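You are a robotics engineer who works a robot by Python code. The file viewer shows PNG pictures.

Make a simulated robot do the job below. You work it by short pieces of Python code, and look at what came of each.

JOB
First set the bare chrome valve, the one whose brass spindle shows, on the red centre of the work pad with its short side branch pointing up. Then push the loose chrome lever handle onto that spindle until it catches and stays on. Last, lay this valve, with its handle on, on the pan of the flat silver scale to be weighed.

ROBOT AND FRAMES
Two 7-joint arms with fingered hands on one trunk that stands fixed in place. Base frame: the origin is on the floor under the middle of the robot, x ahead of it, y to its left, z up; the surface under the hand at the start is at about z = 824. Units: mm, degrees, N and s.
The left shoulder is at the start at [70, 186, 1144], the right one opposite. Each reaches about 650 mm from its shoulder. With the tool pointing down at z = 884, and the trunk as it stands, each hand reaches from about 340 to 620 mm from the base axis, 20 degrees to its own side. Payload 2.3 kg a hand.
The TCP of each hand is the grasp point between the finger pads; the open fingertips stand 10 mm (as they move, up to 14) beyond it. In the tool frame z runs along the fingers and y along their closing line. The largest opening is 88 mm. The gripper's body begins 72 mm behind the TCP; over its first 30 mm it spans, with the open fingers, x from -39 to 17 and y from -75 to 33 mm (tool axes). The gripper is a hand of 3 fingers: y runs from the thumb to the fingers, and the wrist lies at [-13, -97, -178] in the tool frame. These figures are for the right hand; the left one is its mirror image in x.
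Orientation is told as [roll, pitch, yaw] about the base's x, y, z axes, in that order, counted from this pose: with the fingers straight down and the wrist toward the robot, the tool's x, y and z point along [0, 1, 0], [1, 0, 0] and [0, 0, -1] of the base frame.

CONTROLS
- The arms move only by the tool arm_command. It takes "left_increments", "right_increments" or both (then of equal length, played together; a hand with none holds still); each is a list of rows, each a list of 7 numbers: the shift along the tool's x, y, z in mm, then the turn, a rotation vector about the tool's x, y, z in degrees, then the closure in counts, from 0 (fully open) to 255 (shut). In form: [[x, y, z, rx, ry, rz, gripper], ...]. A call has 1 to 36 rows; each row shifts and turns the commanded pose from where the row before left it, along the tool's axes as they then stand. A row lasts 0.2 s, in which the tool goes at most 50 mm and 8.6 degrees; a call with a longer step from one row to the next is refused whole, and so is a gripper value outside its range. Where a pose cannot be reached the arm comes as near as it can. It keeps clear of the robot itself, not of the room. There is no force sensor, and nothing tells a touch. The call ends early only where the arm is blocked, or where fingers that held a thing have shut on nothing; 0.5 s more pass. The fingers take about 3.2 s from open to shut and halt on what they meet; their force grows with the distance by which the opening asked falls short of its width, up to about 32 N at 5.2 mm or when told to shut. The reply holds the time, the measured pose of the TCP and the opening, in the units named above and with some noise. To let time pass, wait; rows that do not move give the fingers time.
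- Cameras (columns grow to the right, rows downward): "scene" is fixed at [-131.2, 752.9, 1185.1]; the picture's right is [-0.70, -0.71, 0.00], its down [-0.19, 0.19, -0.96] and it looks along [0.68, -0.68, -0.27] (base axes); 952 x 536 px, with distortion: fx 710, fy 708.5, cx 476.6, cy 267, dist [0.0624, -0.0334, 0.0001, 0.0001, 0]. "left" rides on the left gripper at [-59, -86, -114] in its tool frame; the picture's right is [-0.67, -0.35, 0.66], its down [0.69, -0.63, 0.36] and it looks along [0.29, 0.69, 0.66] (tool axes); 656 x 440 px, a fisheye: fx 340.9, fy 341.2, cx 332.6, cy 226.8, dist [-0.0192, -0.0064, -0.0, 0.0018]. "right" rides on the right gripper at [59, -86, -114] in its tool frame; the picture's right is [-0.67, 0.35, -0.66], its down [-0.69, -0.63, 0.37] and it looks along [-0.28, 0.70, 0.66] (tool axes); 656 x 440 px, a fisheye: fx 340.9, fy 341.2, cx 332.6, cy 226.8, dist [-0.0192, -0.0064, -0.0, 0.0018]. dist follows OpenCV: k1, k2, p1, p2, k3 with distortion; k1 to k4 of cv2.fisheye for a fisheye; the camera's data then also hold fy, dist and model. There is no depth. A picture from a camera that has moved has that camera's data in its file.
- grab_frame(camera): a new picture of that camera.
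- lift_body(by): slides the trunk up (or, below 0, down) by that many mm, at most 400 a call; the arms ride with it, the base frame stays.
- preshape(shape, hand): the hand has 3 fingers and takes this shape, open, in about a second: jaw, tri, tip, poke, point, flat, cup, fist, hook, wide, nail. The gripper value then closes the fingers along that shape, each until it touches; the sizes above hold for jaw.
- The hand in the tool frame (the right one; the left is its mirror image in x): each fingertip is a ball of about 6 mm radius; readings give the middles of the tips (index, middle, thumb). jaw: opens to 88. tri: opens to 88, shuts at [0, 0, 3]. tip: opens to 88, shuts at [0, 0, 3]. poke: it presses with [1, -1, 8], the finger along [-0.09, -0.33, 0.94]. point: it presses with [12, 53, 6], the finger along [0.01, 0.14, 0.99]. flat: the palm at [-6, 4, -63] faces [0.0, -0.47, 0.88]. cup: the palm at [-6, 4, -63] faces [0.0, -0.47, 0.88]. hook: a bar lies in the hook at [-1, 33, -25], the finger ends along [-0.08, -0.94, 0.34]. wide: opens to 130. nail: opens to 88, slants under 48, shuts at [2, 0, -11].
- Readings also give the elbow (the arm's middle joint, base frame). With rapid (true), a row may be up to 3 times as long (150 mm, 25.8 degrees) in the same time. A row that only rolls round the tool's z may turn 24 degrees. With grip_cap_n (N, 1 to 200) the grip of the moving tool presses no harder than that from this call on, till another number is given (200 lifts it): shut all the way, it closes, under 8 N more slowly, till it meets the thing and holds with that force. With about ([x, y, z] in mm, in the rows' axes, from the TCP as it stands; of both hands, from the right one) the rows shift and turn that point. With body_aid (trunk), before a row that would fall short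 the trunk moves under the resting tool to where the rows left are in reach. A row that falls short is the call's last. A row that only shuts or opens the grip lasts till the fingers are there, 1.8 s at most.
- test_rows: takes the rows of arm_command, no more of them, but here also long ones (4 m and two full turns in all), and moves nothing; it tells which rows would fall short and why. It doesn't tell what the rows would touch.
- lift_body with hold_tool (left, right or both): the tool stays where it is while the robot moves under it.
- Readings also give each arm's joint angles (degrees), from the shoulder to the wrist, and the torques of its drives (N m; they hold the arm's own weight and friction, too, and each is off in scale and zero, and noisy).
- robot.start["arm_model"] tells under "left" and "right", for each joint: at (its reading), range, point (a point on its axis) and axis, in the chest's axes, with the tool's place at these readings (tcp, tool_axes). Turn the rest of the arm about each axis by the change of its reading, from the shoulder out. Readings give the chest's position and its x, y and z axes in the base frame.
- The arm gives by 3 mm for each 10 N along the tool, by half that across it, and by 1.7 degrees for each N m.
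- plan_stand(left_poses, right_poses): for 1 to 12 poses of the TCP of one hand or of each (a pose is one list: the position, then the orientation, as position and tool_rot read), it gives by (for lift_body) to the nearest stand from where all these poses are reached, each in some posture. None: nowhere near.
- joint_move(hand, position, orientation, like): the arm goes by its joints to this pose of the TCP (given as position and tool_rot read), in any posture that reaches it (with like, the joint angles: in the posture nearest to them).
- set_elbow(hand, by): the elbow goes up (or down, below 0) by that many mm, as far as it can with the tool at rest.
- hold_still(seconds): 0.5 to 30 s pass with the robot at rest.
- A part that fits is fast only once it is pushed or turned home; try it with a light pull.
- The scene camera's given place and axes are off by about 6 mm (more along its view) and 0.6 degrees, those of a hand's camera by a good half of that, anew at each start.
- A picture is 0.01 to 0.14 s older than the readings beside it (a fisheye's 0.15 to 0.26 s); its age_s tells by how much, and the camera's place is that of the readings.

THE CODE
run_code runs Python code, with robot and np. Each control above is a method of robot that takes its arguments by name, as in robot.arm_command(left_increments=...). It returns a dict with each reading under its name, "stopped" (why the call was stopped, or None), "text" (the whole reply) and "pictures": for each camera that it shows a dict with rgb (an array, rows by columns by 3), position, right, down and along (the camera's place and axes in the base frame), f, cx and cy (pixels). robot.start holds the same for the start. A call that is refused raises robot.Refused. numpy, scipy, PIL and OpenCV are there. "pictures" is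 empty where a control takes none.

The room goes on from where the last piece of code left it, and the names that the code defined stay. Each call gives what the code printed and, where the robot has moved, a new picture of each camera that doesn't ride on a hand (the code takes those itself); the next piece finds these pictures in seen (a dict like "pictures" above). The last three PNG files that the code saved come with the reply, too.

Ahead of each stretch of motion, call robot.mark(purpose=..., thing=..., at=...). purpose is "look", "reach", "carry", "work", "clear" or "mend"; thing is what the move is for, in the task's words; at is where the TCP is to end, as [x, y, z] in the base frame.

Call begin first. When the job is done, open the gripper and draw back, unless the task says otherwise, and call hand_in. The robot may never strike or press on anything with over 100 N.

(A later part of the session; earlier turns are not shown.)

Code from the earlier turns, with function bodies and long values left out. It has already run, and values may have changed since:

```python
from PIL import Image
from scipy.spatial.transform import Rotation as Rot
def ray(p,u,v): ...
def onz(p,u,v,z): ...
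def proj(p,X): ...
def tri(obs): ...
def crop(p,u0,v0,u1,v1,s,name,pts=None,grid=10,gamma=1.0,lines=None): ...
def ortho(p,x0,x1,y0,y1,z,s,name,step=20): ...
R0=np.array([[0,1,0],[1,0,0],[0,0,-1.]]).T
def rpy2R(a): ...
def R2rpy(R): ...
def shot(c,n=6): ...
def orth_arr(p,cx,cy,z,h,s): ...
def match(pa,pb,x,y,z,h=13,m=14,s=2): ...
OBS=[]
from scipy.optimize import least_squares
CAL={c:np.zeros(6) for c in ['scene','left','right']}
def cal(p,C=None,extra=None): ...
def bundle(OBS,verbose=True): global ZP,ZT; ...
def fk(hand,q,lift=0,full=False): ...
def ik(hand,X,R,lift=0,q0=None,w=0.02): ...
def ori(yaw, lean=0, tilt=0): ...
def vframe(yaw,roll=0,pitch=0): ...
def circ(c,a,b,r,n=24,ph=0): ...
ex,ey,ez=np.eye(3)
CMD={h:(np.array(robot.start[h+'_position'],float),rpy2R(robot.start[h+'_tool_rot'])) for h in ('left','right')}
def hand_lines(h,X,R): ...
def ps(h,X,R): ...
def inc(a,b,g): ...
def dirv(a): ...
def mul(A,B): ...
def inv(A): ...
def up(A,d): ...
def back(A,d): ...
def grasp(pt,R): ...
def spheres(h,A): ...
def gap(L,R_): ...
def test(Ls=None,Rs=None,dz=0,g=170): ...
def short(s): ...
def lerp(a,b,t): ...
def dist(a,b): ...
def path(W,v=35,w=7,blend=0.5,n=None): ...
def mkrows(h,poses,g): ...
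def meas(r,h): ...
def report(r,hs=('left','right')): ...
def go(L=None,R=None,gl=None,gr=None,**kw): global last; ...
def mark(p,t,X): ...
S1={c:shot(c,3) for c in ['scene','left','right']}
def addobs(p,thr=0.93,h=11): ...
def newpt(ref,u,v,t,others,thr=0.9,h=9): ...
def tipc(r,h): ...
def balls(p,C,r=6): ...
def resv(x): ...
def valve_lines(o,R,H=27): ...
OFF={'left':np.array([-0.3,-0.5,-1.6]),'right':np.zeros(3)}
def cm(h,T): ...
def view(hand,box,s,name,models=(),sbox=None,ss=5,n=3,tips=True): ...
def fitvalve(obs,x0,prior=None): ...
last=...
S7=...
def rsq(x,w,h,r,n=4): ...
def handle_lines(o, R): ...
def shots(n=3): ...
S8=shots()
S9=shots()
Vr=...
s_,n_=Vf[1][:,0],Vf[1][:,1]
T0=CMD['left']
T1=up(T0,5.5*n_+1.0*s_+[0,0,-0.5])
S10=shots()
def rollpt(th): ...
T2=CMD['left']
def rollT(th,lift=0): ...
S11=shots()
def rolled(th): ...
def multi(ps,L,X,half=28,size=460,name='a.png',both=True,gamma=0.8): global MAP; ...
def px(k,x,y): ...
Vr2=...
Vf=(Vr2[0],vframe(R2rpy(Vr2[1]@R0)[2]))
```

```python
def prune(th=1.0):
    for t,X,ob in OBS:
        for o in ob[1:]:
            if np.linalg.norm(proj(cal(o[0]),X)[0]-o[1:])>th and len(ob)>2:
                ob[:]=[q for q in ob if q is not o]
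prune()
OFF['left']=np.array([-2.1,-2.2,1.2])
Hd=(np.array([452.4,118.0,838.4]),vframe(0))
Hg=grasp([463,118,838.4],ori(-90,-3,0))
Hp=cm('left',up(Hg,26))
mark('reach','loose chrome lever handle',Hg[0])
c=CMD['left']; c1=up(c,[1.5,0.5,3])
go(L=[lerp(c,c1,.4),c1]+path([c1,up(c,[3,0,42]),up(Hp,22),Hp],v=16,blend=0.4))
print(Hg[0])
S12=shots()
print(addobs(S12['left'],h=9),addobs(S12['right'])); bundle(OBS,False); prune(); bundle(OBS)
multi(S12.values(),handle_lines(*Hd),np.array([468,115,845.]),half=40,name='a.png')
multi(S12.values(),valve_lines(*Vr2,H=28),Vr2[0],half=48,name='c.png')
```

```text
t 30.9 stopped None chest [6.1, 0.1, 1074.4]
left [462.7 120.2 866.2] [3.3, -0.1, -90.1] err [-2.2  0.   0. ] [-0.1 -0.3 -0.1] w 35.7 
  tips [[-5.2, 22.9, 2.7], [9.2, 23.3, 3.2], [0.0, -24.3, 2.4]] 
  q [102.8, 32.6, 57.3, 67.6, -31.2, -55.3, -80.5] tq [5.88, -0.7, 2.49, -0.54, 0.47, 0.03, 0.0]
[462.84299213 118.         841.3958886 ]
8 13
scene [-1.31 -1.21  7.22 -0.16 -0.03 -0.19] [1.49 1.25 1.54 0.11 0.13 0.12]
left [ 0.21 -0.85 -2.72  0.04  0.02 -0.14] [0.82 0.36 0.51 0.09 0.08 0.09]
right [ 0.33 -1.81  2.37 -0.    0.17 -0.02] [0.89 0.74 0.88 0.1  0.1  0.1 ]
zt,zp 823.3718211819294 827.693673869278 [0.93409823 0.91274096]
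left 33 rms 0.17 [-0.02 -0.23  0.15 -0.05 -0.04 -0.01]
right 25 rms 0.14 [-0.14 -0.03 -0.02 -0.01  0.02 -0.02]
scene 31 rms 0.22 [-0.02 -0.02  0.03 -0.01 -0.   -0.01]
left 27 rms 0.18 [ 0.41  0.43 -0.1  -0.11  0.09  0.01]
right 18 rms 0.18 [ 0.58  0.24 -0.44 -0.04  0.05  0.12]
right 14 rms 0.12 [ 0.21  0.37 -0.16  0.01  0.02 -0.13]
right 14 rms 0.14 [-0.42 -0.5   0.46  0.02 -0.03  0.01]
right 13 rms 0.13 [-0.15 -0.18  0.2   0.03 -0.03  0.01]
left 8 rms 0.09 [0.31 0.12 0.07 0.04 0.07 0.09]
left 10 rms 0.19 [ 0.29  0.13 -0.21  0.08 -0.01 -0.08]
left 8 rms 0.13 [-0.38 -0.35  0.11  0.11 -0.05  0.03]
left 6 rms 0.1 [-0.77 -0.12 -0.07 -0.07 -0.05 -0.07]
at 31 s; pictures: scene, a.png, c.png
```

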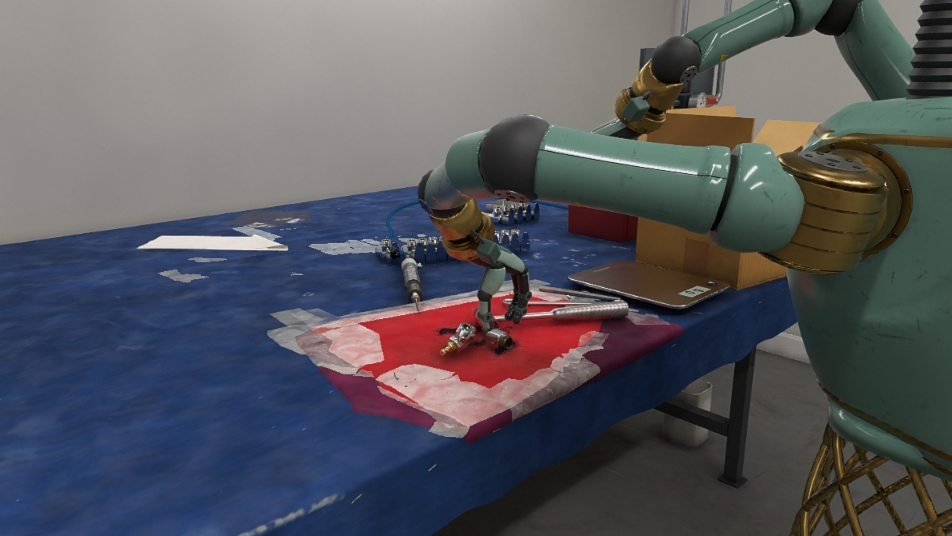

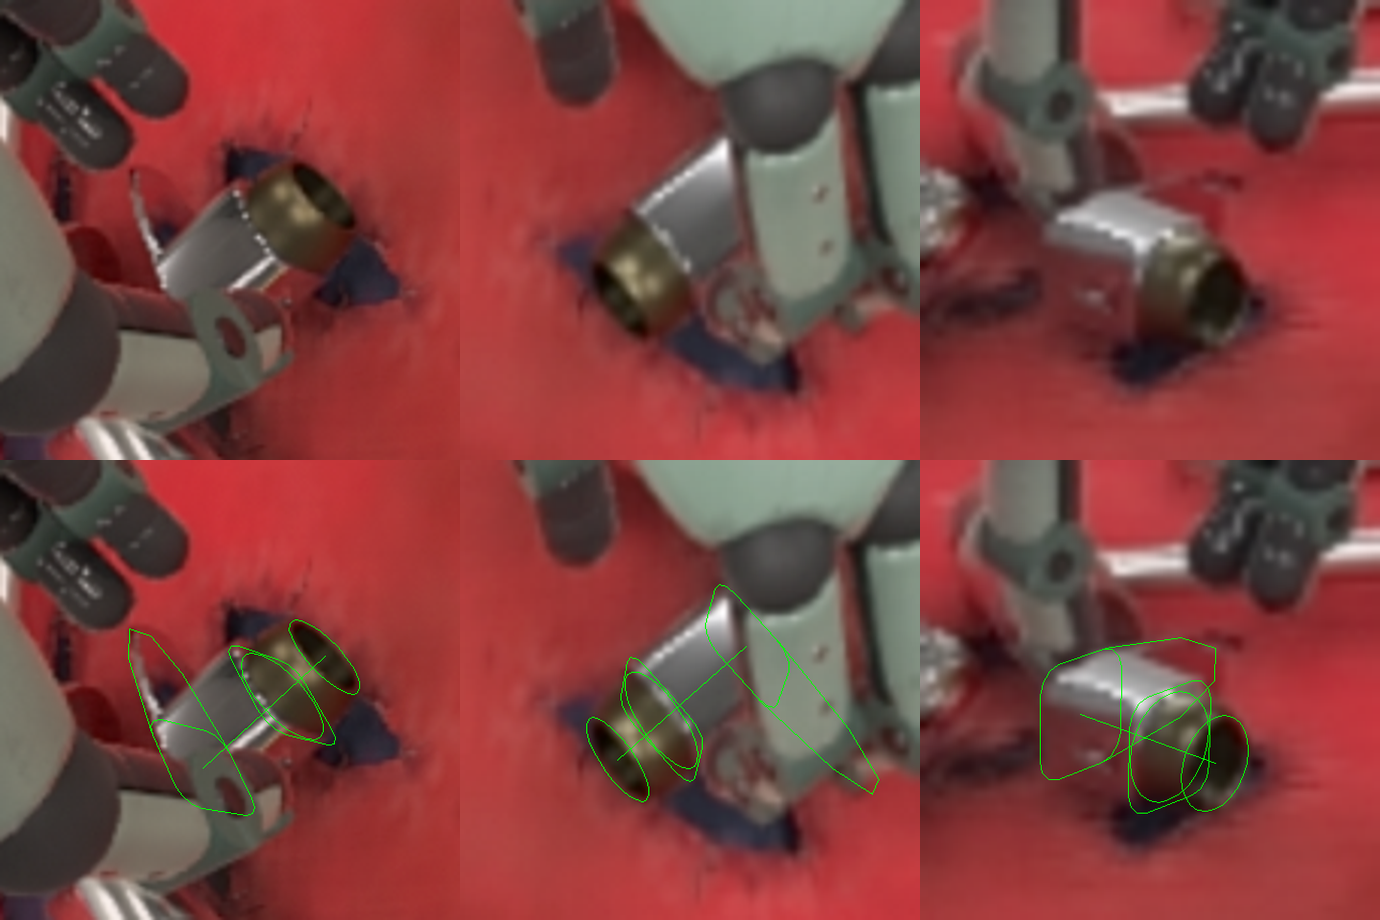

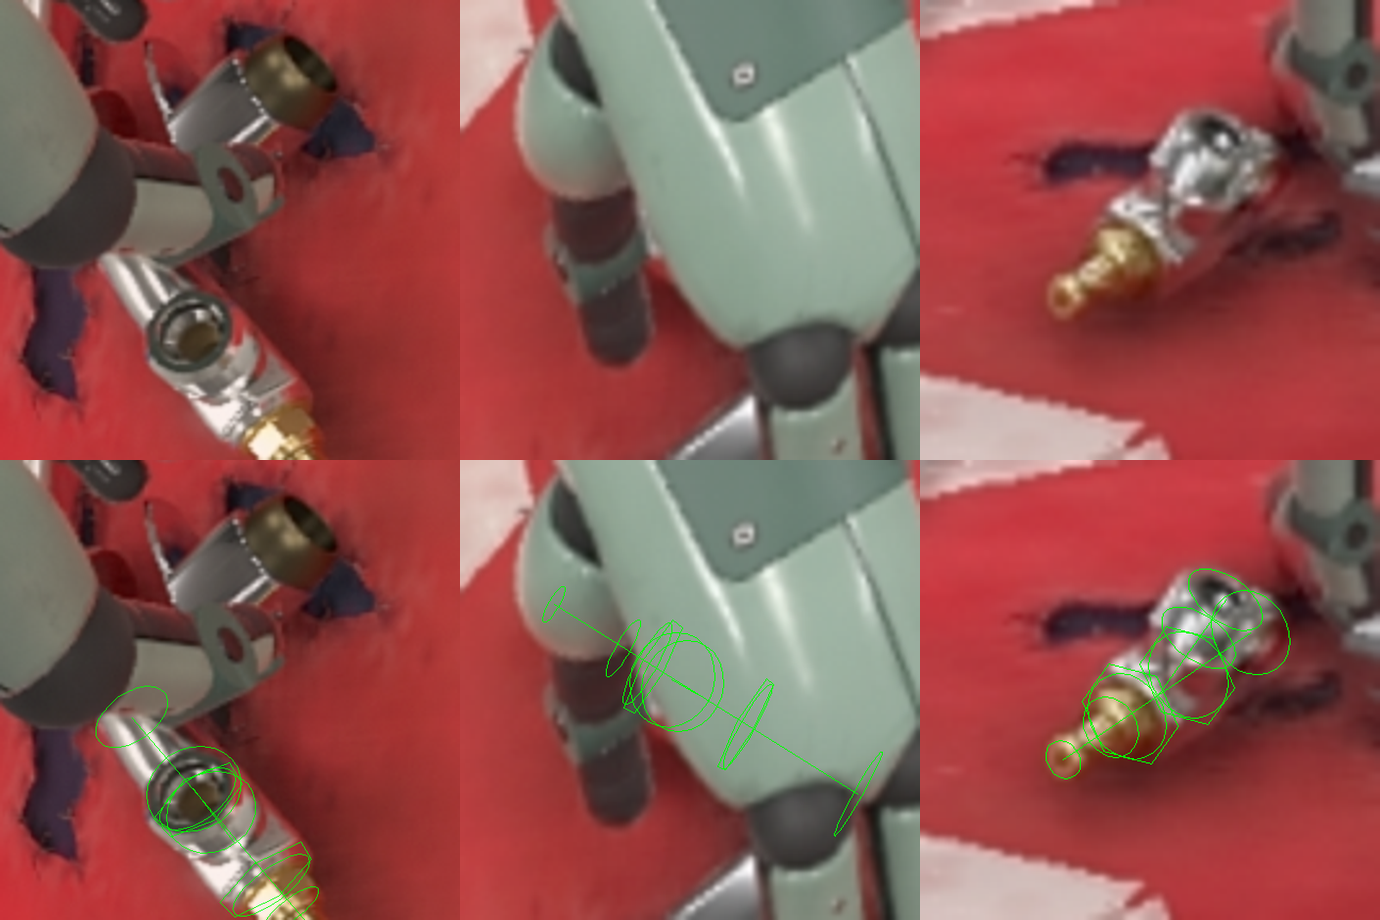

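```python
HL=dict(L=29.6,b=10.3,w=9.5,h=10.3,r=4.0)
def handle_lines(o,R):
    d=HL
    L=[circ([0,0,0],ey,ez,8.2),circ([6,0,0],ey,ez,9.9),rsq(d['b'],d['w'],d['h'],d['r']),rsq(d['L'],d['w'],d['h'],d['r']),np.array([[0,0,0],[d['L'],0,0]]),
       np.array([[d['L'],-6,d['h']],[d['L'],-18,8.5],[d['L'],-28,5.5],[d['L'],-33,2],[d['L'],-33,-2],[d['L'],-28,-5.5],[d['L'],-18,-8.5],[d['L'],-6,-d['h']]])]
    return [l@R.T+o for l in L]
Hd=(np.array([452.9,117.7,838.6]),vframe(0))
multi([S12['left'],S11['left']],handle_lines(*Hd),np.array([468,112,838.]),half=26,size=650,name='a.png')
multi([S11['right'],S11['scene']],handle_lines(*Hd),np.array([468,108,838.]),half=28,size=650,name='b.png')
```

```text
at 31 s; pictures: a.png, b.png
```

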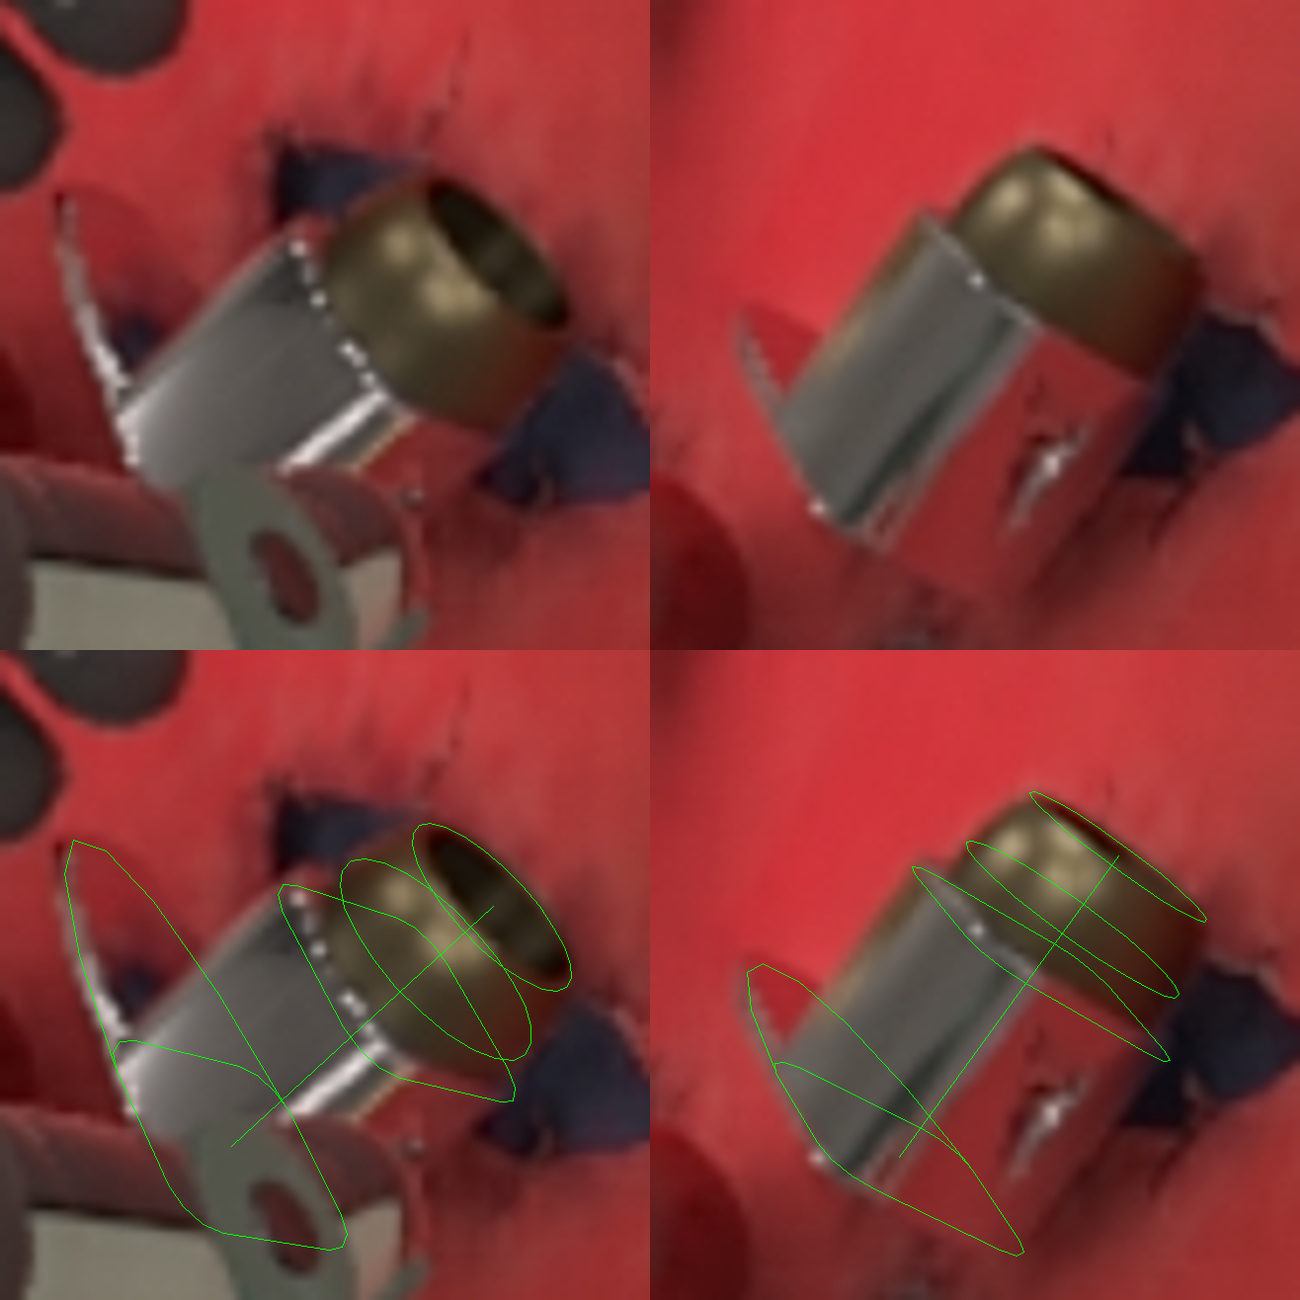

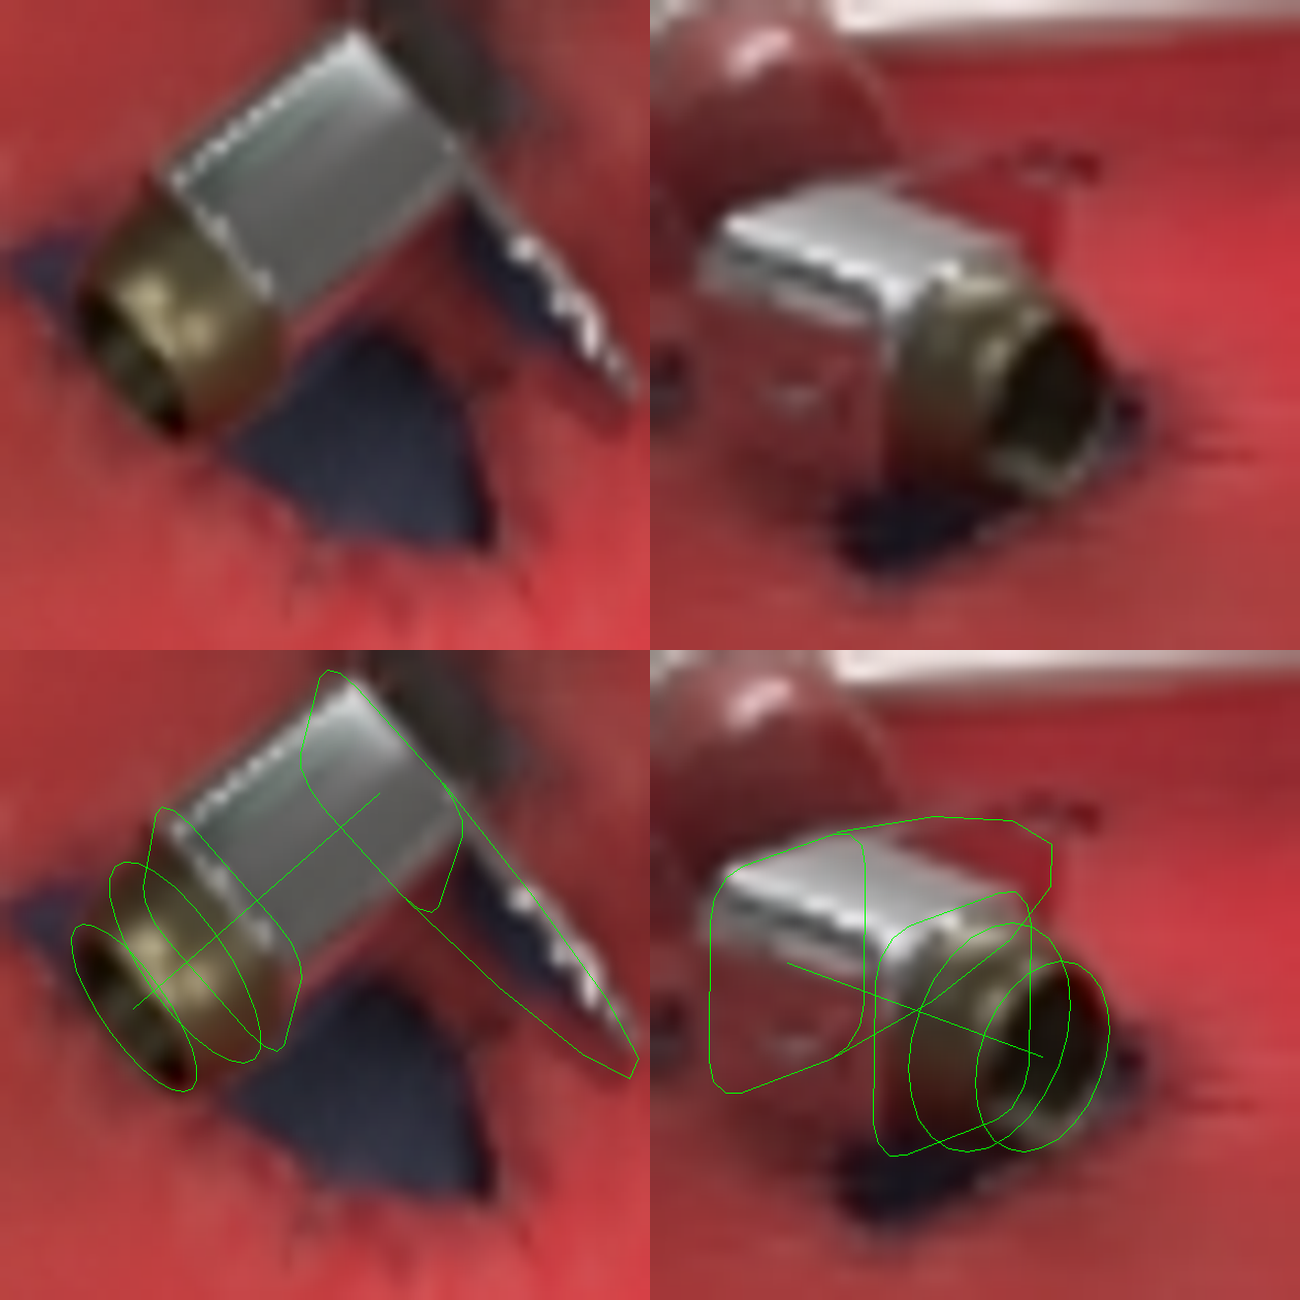

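```python
Hg=grasp([464.2,117.4,838.6],ori(-90,-3,0))
T=up(CMD['left'],Hg[0]-meas(last,'left')[0]+[0,0,-0.3])
mark('reach','loose chrome lever handle',Hg[0])
go(L=path([CMD['left'],up(T,14),T],v=8),gl=166)
print(((tipc(last,'left')-Hd[0])@Hd[1]).round(1))
S13=shots()
multi(S13.values(),handle_lines(*Hd),np.array([468,115,842.]),half=36,name='a.png')
```

```text
t 32.5 stopped None chest [6.1, 0.1, 1074.4]
left [463.8 114.  840.1] [3.3, -0.1, -90.1] err [-2.5 -3.4 -1.2] [-0.1 -0.3 -0.1] w 31.1 
  tips [[-5.0, 21.4, 2.0], [9.2, 20.4, 3.6], [0.1, -22.2, 3.2]] 
  q [98.5, 30.7, 57.4, 64.9, -30.9, -53.2, -83.0] tq [5.85, -0.99, 2.38, -0.74, 0.49, -0.05, 0.0]
[[  6.  -25.1  -0.7]
 [ 20.3 -24.1  -1.5]
 [ 11.2  18.5  -1.7]]
at 32 s; pictures: scene, a.png
```

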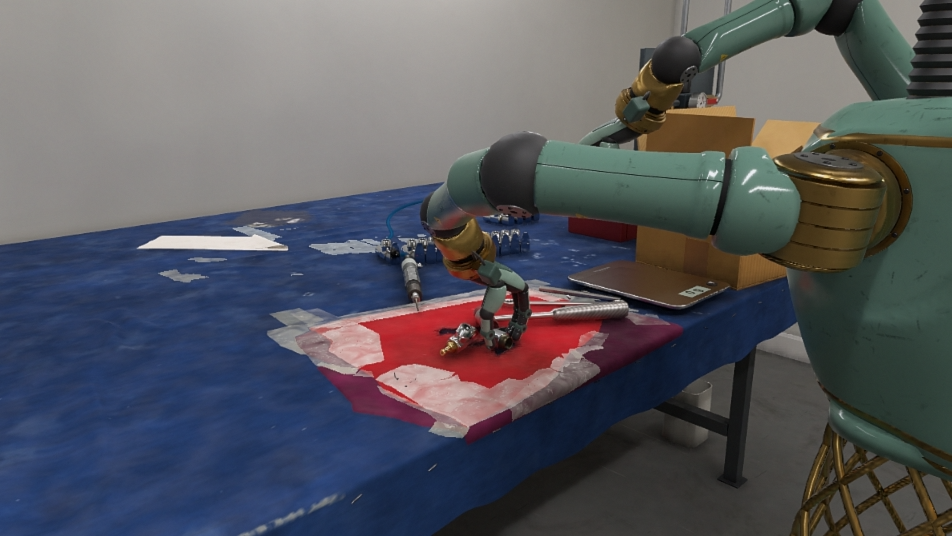

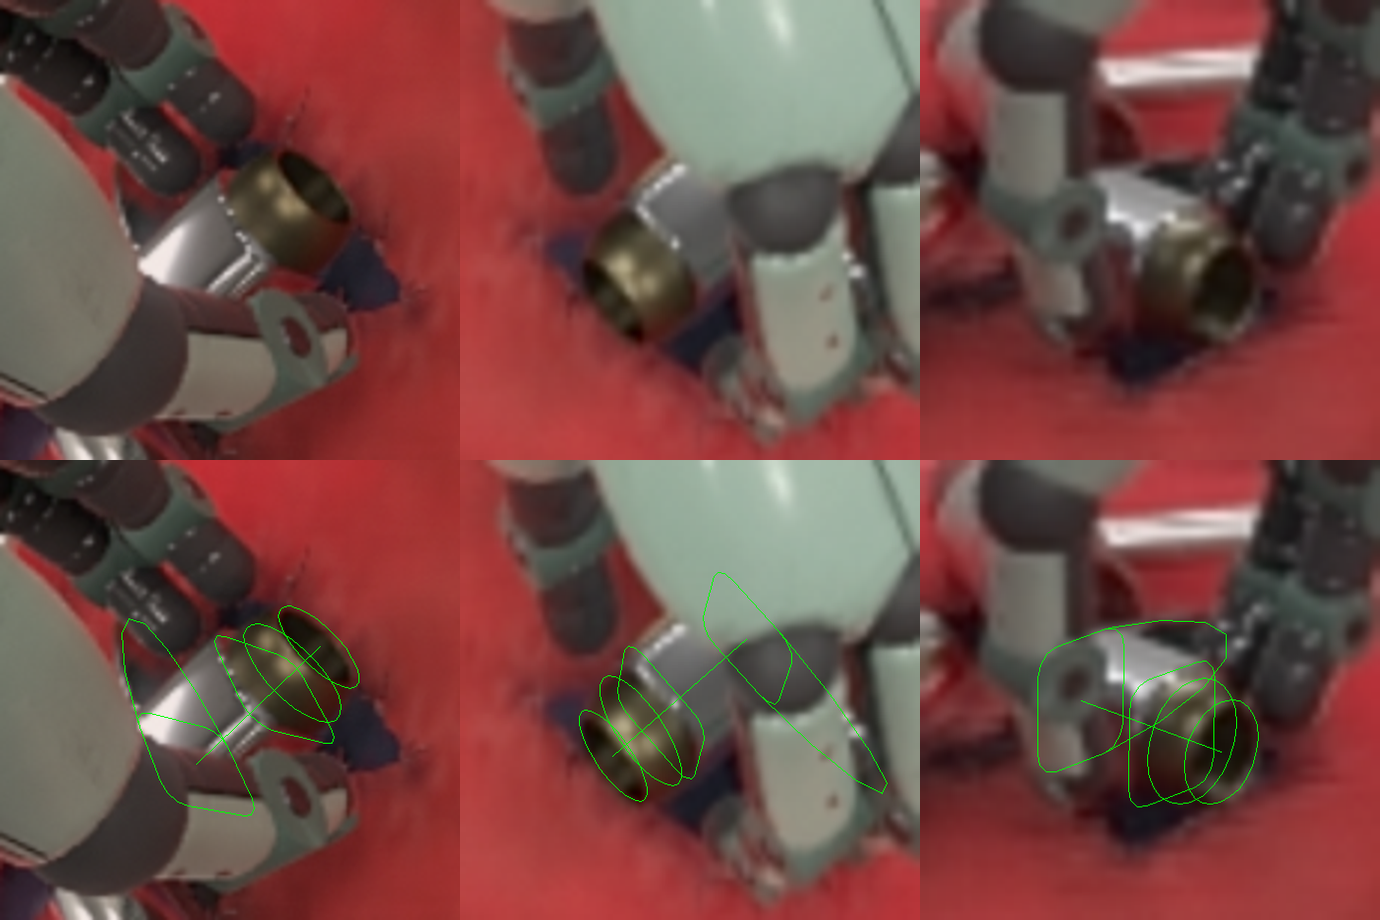

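```python
def locate(p,r=None,h=9,verbose=True):
    p.pop('extra',None); Xs=[];uv=[]
    for t,X,ob in OBS:
        best=None
        for ref,u,v in ob[:4]:
            if ref['cam']=='scene': continue
            cr=cal(ref); Y=onz(cr,u,v,X[2]); m=match(cr,cal(p),Y[0],Y[1],X[2],h=h,m=5)
            if m and m[0]>0.93 and (best is None or m[0]>best[0]): best=m
        if best: Xs.append(X); uv.append(best[1])
    if len(Xs)>=2:
        f=lambda e:np.concatenate([((proj(cal(p,CAL,e),Xs)-uv)/.3).ravel(),e/[1.2,1.2,1.2,.12,.12,.12]])
        s=least_squares(f,np.zeros(6),loss='soft_l1',f_scale=1.5); p['extra']=s.x
        if verbose: print(p['cam'],len(Xs),'pts extra',s.x.round(2),'med',np.median(np.abs(s.fun[:-6])*.3).round(2))
    else: p['extra']=np.zeros(6); print(p['cam'],'no points')
    if r is not None:
        a=cal(p,CAL,np.zeros(6)); b=cal(p); fr=lambda q:(q['position'],np.stack([q['right'],q['down'],q['along']],1))
        Fa=fr(a); T=mul(fr(b),mul((-np.linalg.inv(Fa[1])@Fa[0],np.linalg.inv(Fa[1])),meas(r,p['cam']))); p['tcp']=(T[0],Rot.from_matrix(T[1]).as_matrix()); return p['tcp']
def tipsT(T,r,h): return np.array(r[h+'_fingertips'])@T[1].T+T[0]
Lt=locate(S13['left'],last); print(Lt[0],meas(last,'left')[0])
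print(((tipsT(Lt,last,'left')-Hd[0])@Hd[1]).round(1))
m=meas(last,'left'); print(m[1].T@(S13['left']['position']-m[0]))
multi(S13.values(),handle_lines(*Hd),np.array([468,115,842.]),half=36,name='a.png',both=False)
```

```text
left 7 pts extra [ 1.01 -0.53 -0.98 -0.04 -0.06 -0.05] med 0.15
[462.62745234 114.73739536 840.26653109] [463.8 114.  840.1]
[[  4.8 -24.4  -0.6]
 [ 19.1 -23.4  -1.3]
 [ 10.   19.2  -1.6]]
[ -57.70921041  -88.29290155 -115.36754556]
at 32 s; pictures: a.png
```

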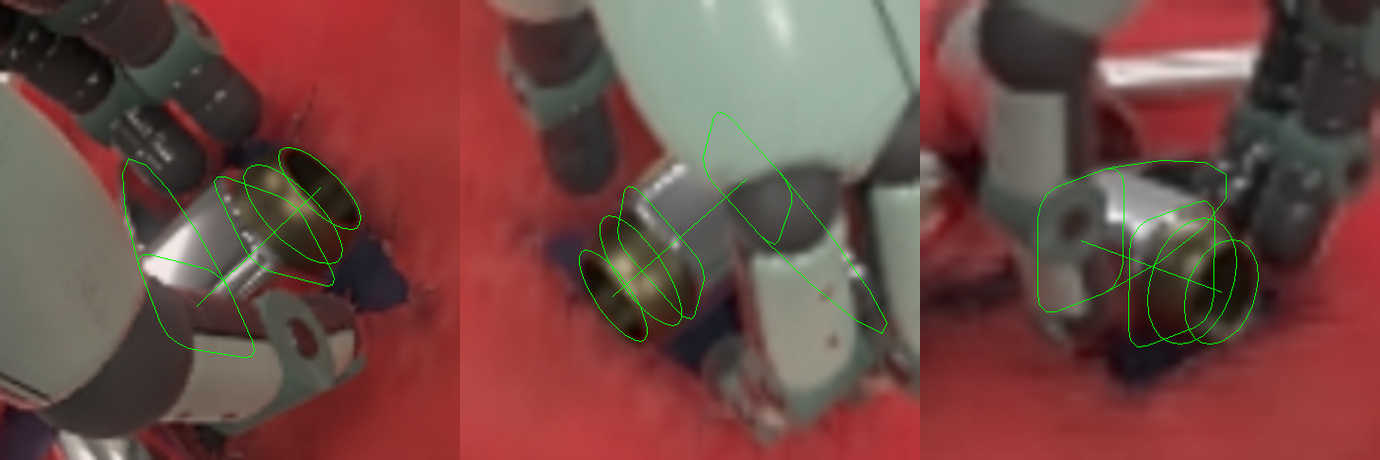

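```python
def tcp_of(p,r):
    h=p['cam']; m=meas(r,h); c=np.array([59. if h=='right' else -59.,-86,-114]); T=(p['position']-m[1]@c,m[1])
    a=cal(p,CAL,np.zeros(6)); b=cal(p); fr=lambda q:(q['position'],np.stack([q['right'],q['down'],q['along']],1))
    Fa=fr(a); T=mul(fr(b),mul((-np.linalg.inv(Fa[1])@Fa[0],np.linalg.inv(Fa[1])),T)); return (T[0],Rot.from_matrix(T[1]).as_matrix())
for S in (S1,S7,S8,S9,S10,S11,S12,S13): print(S['right']['position'].round(1),S['right']['sd'].round(2),S['left']['sd'].round(2), cal(S['right'])['position'].round(1) if 'extra' in S['right'] else '')
L2=tcp_of(S13['left'],last); print(L2[0],CMD['left'][0])
rows=[]
for T in (Lt,L2):
    ims=[]
    for c in S13:
        p=cal(S13[c]); C=tipsT(T,last,'left'); u,v=proj(p,Hg[0])[0].astype(int); h={'left':66,'right':36,'scene':30}[c]
        ims.append(np.array(crop(p,u-h,v-h,u+h,v+h,6,'a.png',lines=balls(p,C),gamma=.7).resize((460,460))))
    rows.append(np.hstack(ims))
Image.fromarray(np.vstack(rows)).save('a.png')
for i in range(3):
    p=shot('left',1); print(p['position'],S13['left']['position'])
```

```text
[ 345.2   33.6 1120.8] [0. 0. 0.] [0. 0. 0.] [ 347.8   33.5 1120.7]
[ 345.5   34.9 1120.7] [0. 0. 0.] [0. 0. 0.] [ 348.1   34.9 1120.1]
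[ 345.4   34.6 1120.6] [0. 0. 0.] [0. 0. 0.] 
[ 345.6   34.7 1120.7] [0. 0. 0.] [0. 0. 0.] 
[ 343.8   34.6 1120.4] [0. 0. 0.] [0. 0. 0.] 
[ 344.8   33.8 1121.3] [0. 0. 0.] [0.09 0.05 0.09] [ 348.2   34.6 1120.2]
[ 345.    33.6 1121.4] [0. 0. 0.] [0. 0. 0.] [ 348.1   34.1 1120.5]
[ 344.9   33.5 1121.3] [0. 0. 0.] [0. 0. 0.] 
[463.83772454 117.03318538 841.70121131] [466.28598426 117.4        841.29177721]
[399.7 202.6 951.8] [399.7 202.6 951.8]
[399.7 202.6 951.8] [399.7 202.6 951.8]
[399.7 202.6 951.8] [399.7 202.6 951.8]
at 32 s; pictures: a.png
```

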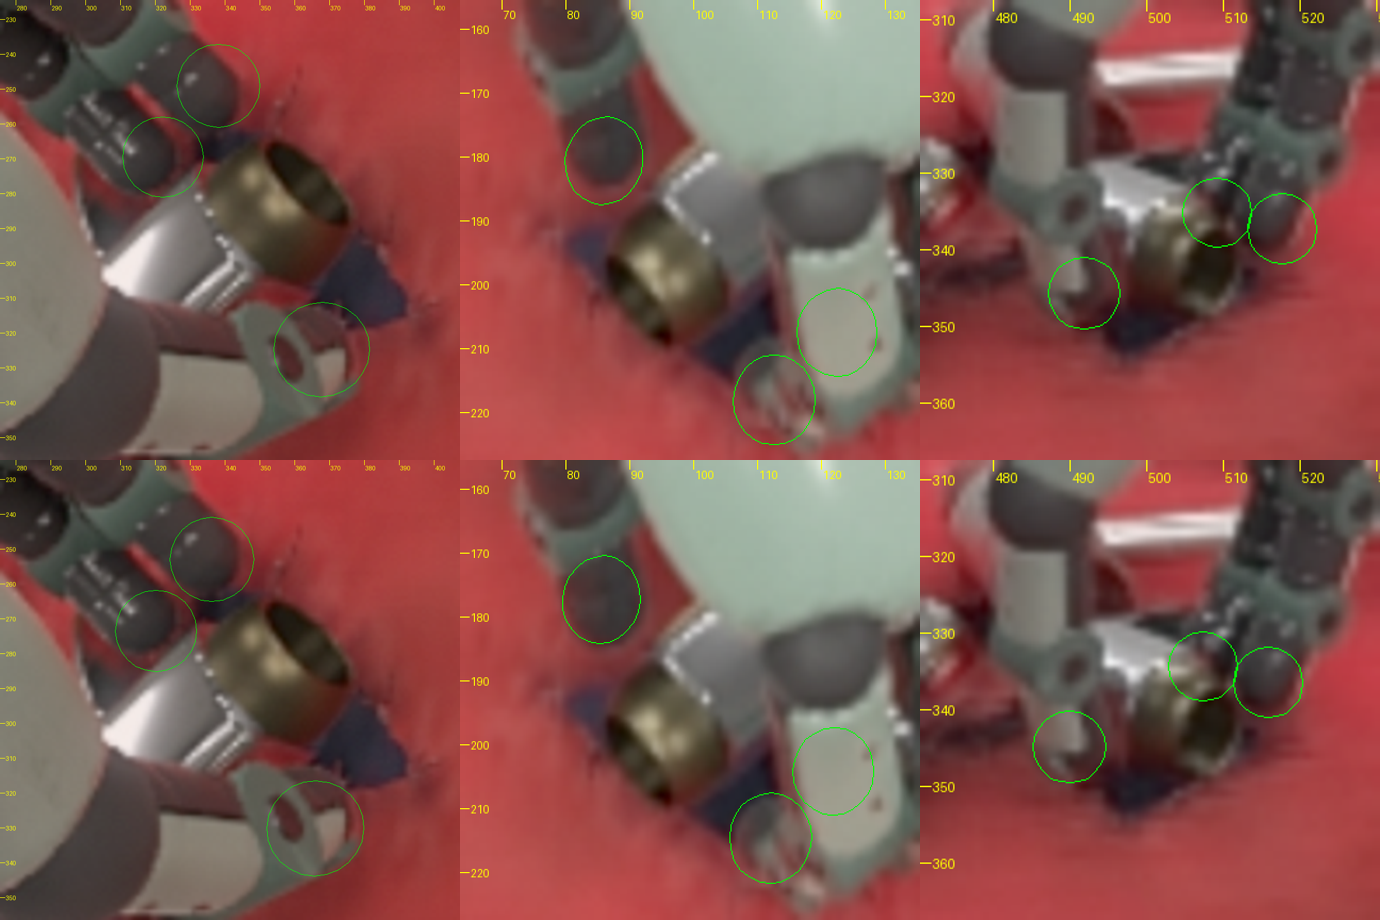

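```python
T=up(CMD['left'],[0.8,0.2,-0.1])
go(L=[T]*7,gl=[182,194,255,255,255,255,255],grip_cap_n=30)
S14=shots()
locate(S14['left']); Lt=tcp_of(S14['left'],last); print(Lt[0])
print(((tipsT(Lt,last,'left')-Hd[0])@Hd[1]).round(1))
multi(S14.values(),handle_lines(*Hd),np.array([468,115,842.]),half=30,name='a.png')
```

```text
t 34.3 stopped None chest [6.2, 0.1, 1074.4]
left [465.  115.2 840.5] [3.3, -0.1, -90.1] err [-2.1 -2.4 -0.7] [-0.1 -0.3 -0.1] w 16.4 
  tips [[-5.0, 14.5, 1.6], [7.8, 15.5, 3.1], [-1.4, -12.3, 1.9]] 
  q [98.5, 30.7, 57.5, 64.6, -30.8, -53.4, -83.1] tq [6.25, -0.54, 2.27, -0.49, 0.41, 0.07, 0.02]
left 7 pts extra [ 0.71  0.18 -0.39  0.08  0.07  0.01] med 0.11
[464.91530766 117.316795   840.96533986]
[[  7.1 -14.9   0.5]
 [ 19.9 -15.9  -0.3]
 [ 10.8  11.9   0.4]]
at 34 s; pictures: scene, a.png
```

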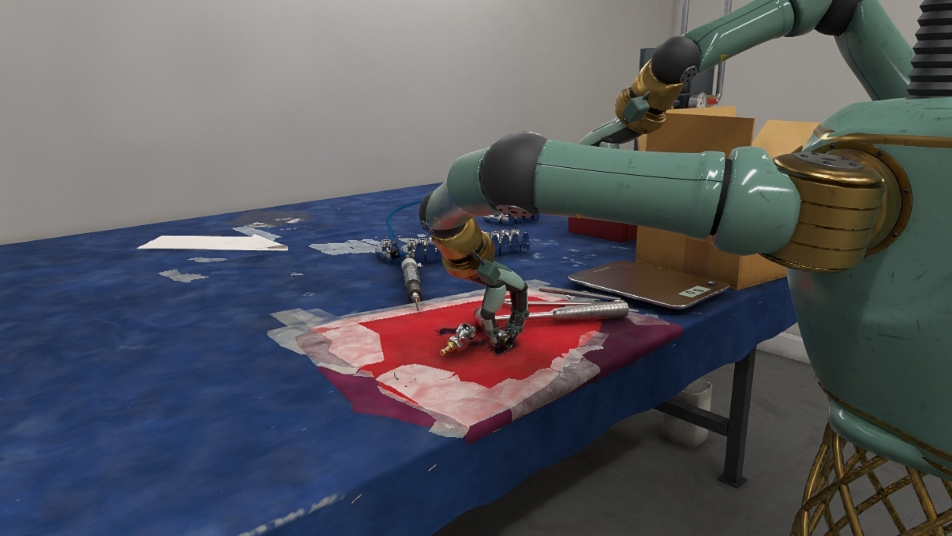

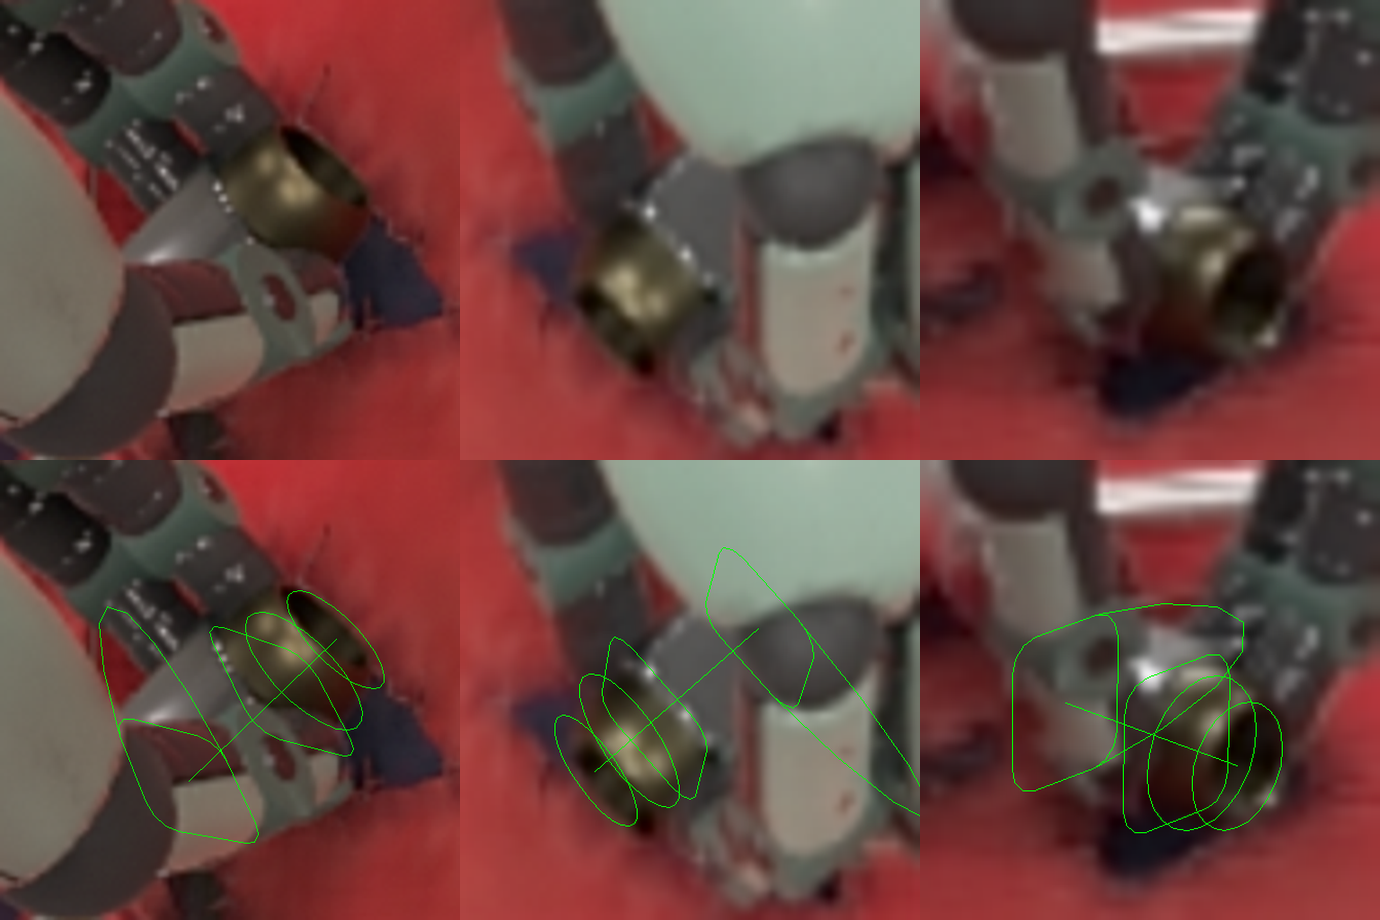

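```python
Vf=(np.array([501.9,162.7,837.4]),vframe(108.1))
for lean in (-22,-28):
  for phi2,o2 in ((85,(478,135)),(75,(480,135)),(85,(470,125)),(92,(480,135))):
   for tl in (10,):
    Rg=mul(Vf,grasp([-25,0,3],ori(-90,lean,15)))
    GR_=mul(inv((Vf[0],vframe(108.1,-30))),Rg)
    V2=(np.array([*o2,839.3]),vframe(phi2,-5,-3)); V2f=(V2[0],vframe(phi2,0,-3))
    Rh=mul(V2,GR_)
    Lp=mul(V2f,grasp([60,0,0],ori(-94,-3,tl))); Li=mul(V2f,grasp([18,0,0],ori(-94,-3,tl))); Lw=mul(V2f,grasp([130,0,30],ori(-94,-3,tl)))
    print(lean,phi2,o2,'gap',gap(Li,Rh),gap(Lw,Rg),gap(Lw,back(Rg,35)),short(test([up(CMD['left'],55),Lw,None,None,Lp,Li],[None,back(Rg,35),Rg,Rh,None,None],0)),[ (ik(h,T[0]-[4.5,0,0],T[1],-70)[0].round(0)) for h,T in (('right',Rg),('right',Rh))])
```

```text
-22 85 (478, 135) gap (np.float64(4.7), [2, 5]) (np.float64(64.7), [5, 5]) (np.float64(75.8), [5, 5]) every row is in reach [array([ 84.,  -3.,  71.,  61.,  42.,  27., -91.]), array([ 94.,  -4.,  66.,  65.,  76.,  43., -82.])]
-22 75 (480, 135) gap (np.float64(4.7), [2, 5]) (np.float64(80.6), [5, 5]) (np.float64(92.9), [5, 5]) every row is in reach [array([ 84.,  -3.,  71.,  61.,  42.,  27., -91.]), array([ 94.,  -6.,  67.,  68.,  69.,  51., -67.])]
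-22 85 (470, 125) gap (np.float64(4.7), [2, 5]) (np.float64(57.3), [5, 5]) (np.float64(67.4), [5, 5]) every row is in reach [array([ 84.,  -3.,  71.,  61.,  42.,  27., -91.]), array([ 96.,  -1.,  64.,  72.,  74.,  43., -78.])]
-22 92 (480, 135) gap (np.float64(4.7), [2, 5]) (np.float64(52.9), [5, 5]) (np.float64(62.9), [5, 5]) every row is in reach [array([ 84.,  -3.,  71.,  61.,  42.,  27., -91.]), array([ 93.,  -4.,  66.,  60.,  85.,  40., -99.])]
-28 85 (478, 135) gap (np.float64(16.8), [2, 5]) (np.float64(78.7), [5, 5]) (np.float64(93.3), [5, 5]) every row is in reach [array([ 81.,  -1.,  73.,  60.,  42.,  21., -92.]), array([ 94.,  -1.,  64.,  71.,  71.,  37., -74.])]
-28 75 (480, 135) gap (np.float64(16.8), [2, 5]) (np.float64(89.8), [18, 18]) (np.float64(102.9), [18, 18]) every row is in reach [array([ 81.,  -1.,  73.,  60.,  42.,  21., -92.]), array([ 95.,  -3.,  65.,  74.,  63.,  45., -56.])]
-28 85 (470, 125) gap (np.float64(16.8), [2, 5]) (np.float64(71.3), [5, 5]) (np.float64(85.1), [5, 5]) every row is in reach [array([ 81.,  -1.,  73.,  60.,  42.,  21., -92.]), array([ 98.,   1.,  60.,  77.,  70.,  35., -68.])]
-28 92 (480, 135) gap (np.float64(16.8), [2, 5]) (np.float64(66.8), [5, 5]) (np.float64(80.6), [5, 5]) every row is in reach [array([ 81.,  -1.,  73.,  60.,  42.,  21., -92.]), array([ 95.,  -2.,  60.,  65.,  87.,  30., -93.])]
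at 34 s; pictures: scene
```

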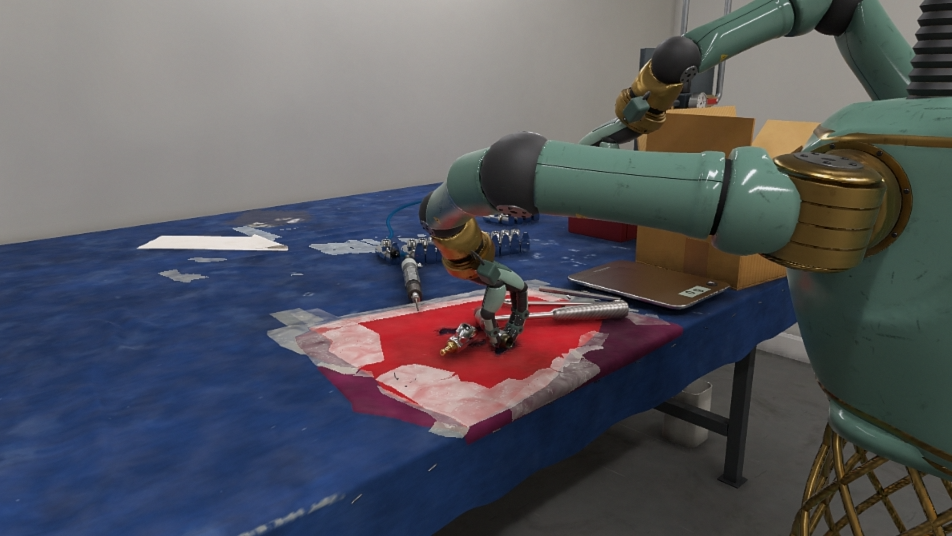

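```python
Rg=mul(Vf,grasp([-25,0,3],ori(-90,-28,15)))
V2=(np.array([482,140,839.3]),vframe(86,-5,-3)); V2f=(V2[0],vframe(86,0,-3))
Lw=mul(V2f,grasp([115,0,28],ori(-94,-3,10)))
c=CMD['left']
LP=path([c,up(c,[-4,0,62]),lerp(up(c,[-10,0,62]),up(cm('left',Lw),25),0.7),cm('left',Lw)],v=22,w=6,blend=0.35)
n=len(LP)+2
LP=path([c,up(c,[-4,0,62]),lerp(up(c,[-10,0,62]),up(cm('left',Lw),25),0.7),cm('left',Lw)],v=22,w=6,blend=0.35,n=n)
RP=[CMD['right']]*4+path([CMD['right'],back(Rg,90),back(Rg,30)],v=25,w=6,n=n-4)
print(n,[float(gap(a,b)[0]) for a,b in zip(LP,RP)]); print(np.array([a[0] for a in LP]).round(0).T)
assert min(gap(a,b)[0] for a,b in zip(LP,RP))>35
mark('carry','loose chrome lever handle',Lw[0])
go(L=LP,R=RP,gr=165)
S15=shots()
for c in ('left','right'): locate(S15[c])
Vr2=(Vf[0],vframe(108.1,-30))
crop(S15['left'],0,0,656,440,2,'a.png',grid=50); crop(S15['right'],0,0,656,440,2,'b.png',grid=50)
multi(S15.values(),valve_lines(*Vr2,H=28),Vr2[0],half=52,name='c.png')
```

```text
20 [133.9, 122.5, 109.3, 106.9, 107.4, 104.3, 99.6, 95.8, 92.6, 90.1, 88.3, 87.3, 87.1, 87.7, 89.1, 91.1, 94.0, 91.5, 84.2, 80.7]
[[467. 466. 464. 465. 466. 468. 469. 471. 473. 474. 476. 478. 479. 481. 483. 485. 487. 489. 491. 491.]
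 [118. 118. 118. 125. 133. 142. 151. 159. 168. 177. 186. 194. 203. 212. 220. 229. 238. 246. 252. 255.]
 [849. 864. 883. 897. 901. 902. 902. 902. 902. 902. 902. 901. 900. 898. 896. 891. 886. 880. 877. 875.]]
t 39.4 stopped None chest [6.5, 2.2, 1073.6]
left [487.2 252.8 877. ] [6.4, -9.6, -8.6] err [-4.3 -2.3  2. ] [ 0.4  0.1 -0. ] w 15.7 
  tips [[-4.8, 12.4, 3.0], [10.8, 14.1, 2.9], [0.5, -11.9, 1.1]] 
  q [135.9, 17.5, -5.2, 106.8, -20.9, 19.1, -7.3] tq [5.58, -1.42, 0.7, -1.1, -0.02, 0.57, 0.02]
right [504.3 120.8 867.6] [27.9, -15.0, 18.0] err [-3.  -1.1 -0.9] [-0.1 -0.  -0.1] w 32.4 
  tips [[4.7, 22.2, 3.6], [-9.5, 21.5, 2.9], [-0.4, -21.8, 1.7]] 
  q [94.5, 2.3, 60.2, 71.4, 35.9, 18.5, -69.1] tq [6.39, 0.31, 2.61, -0.91, 0.0, -0.19, 0.06]
left 15 pts extra [-0.39 -0.95  0.05 -0.09  0.11  0.01] med 0.15
right 16 pts extra [-0.2  -1.11  3.69 -0.06  0.05 -0.08] med 0.13
at 39 s; pictures: scene, a.png, b.png, c.png
```

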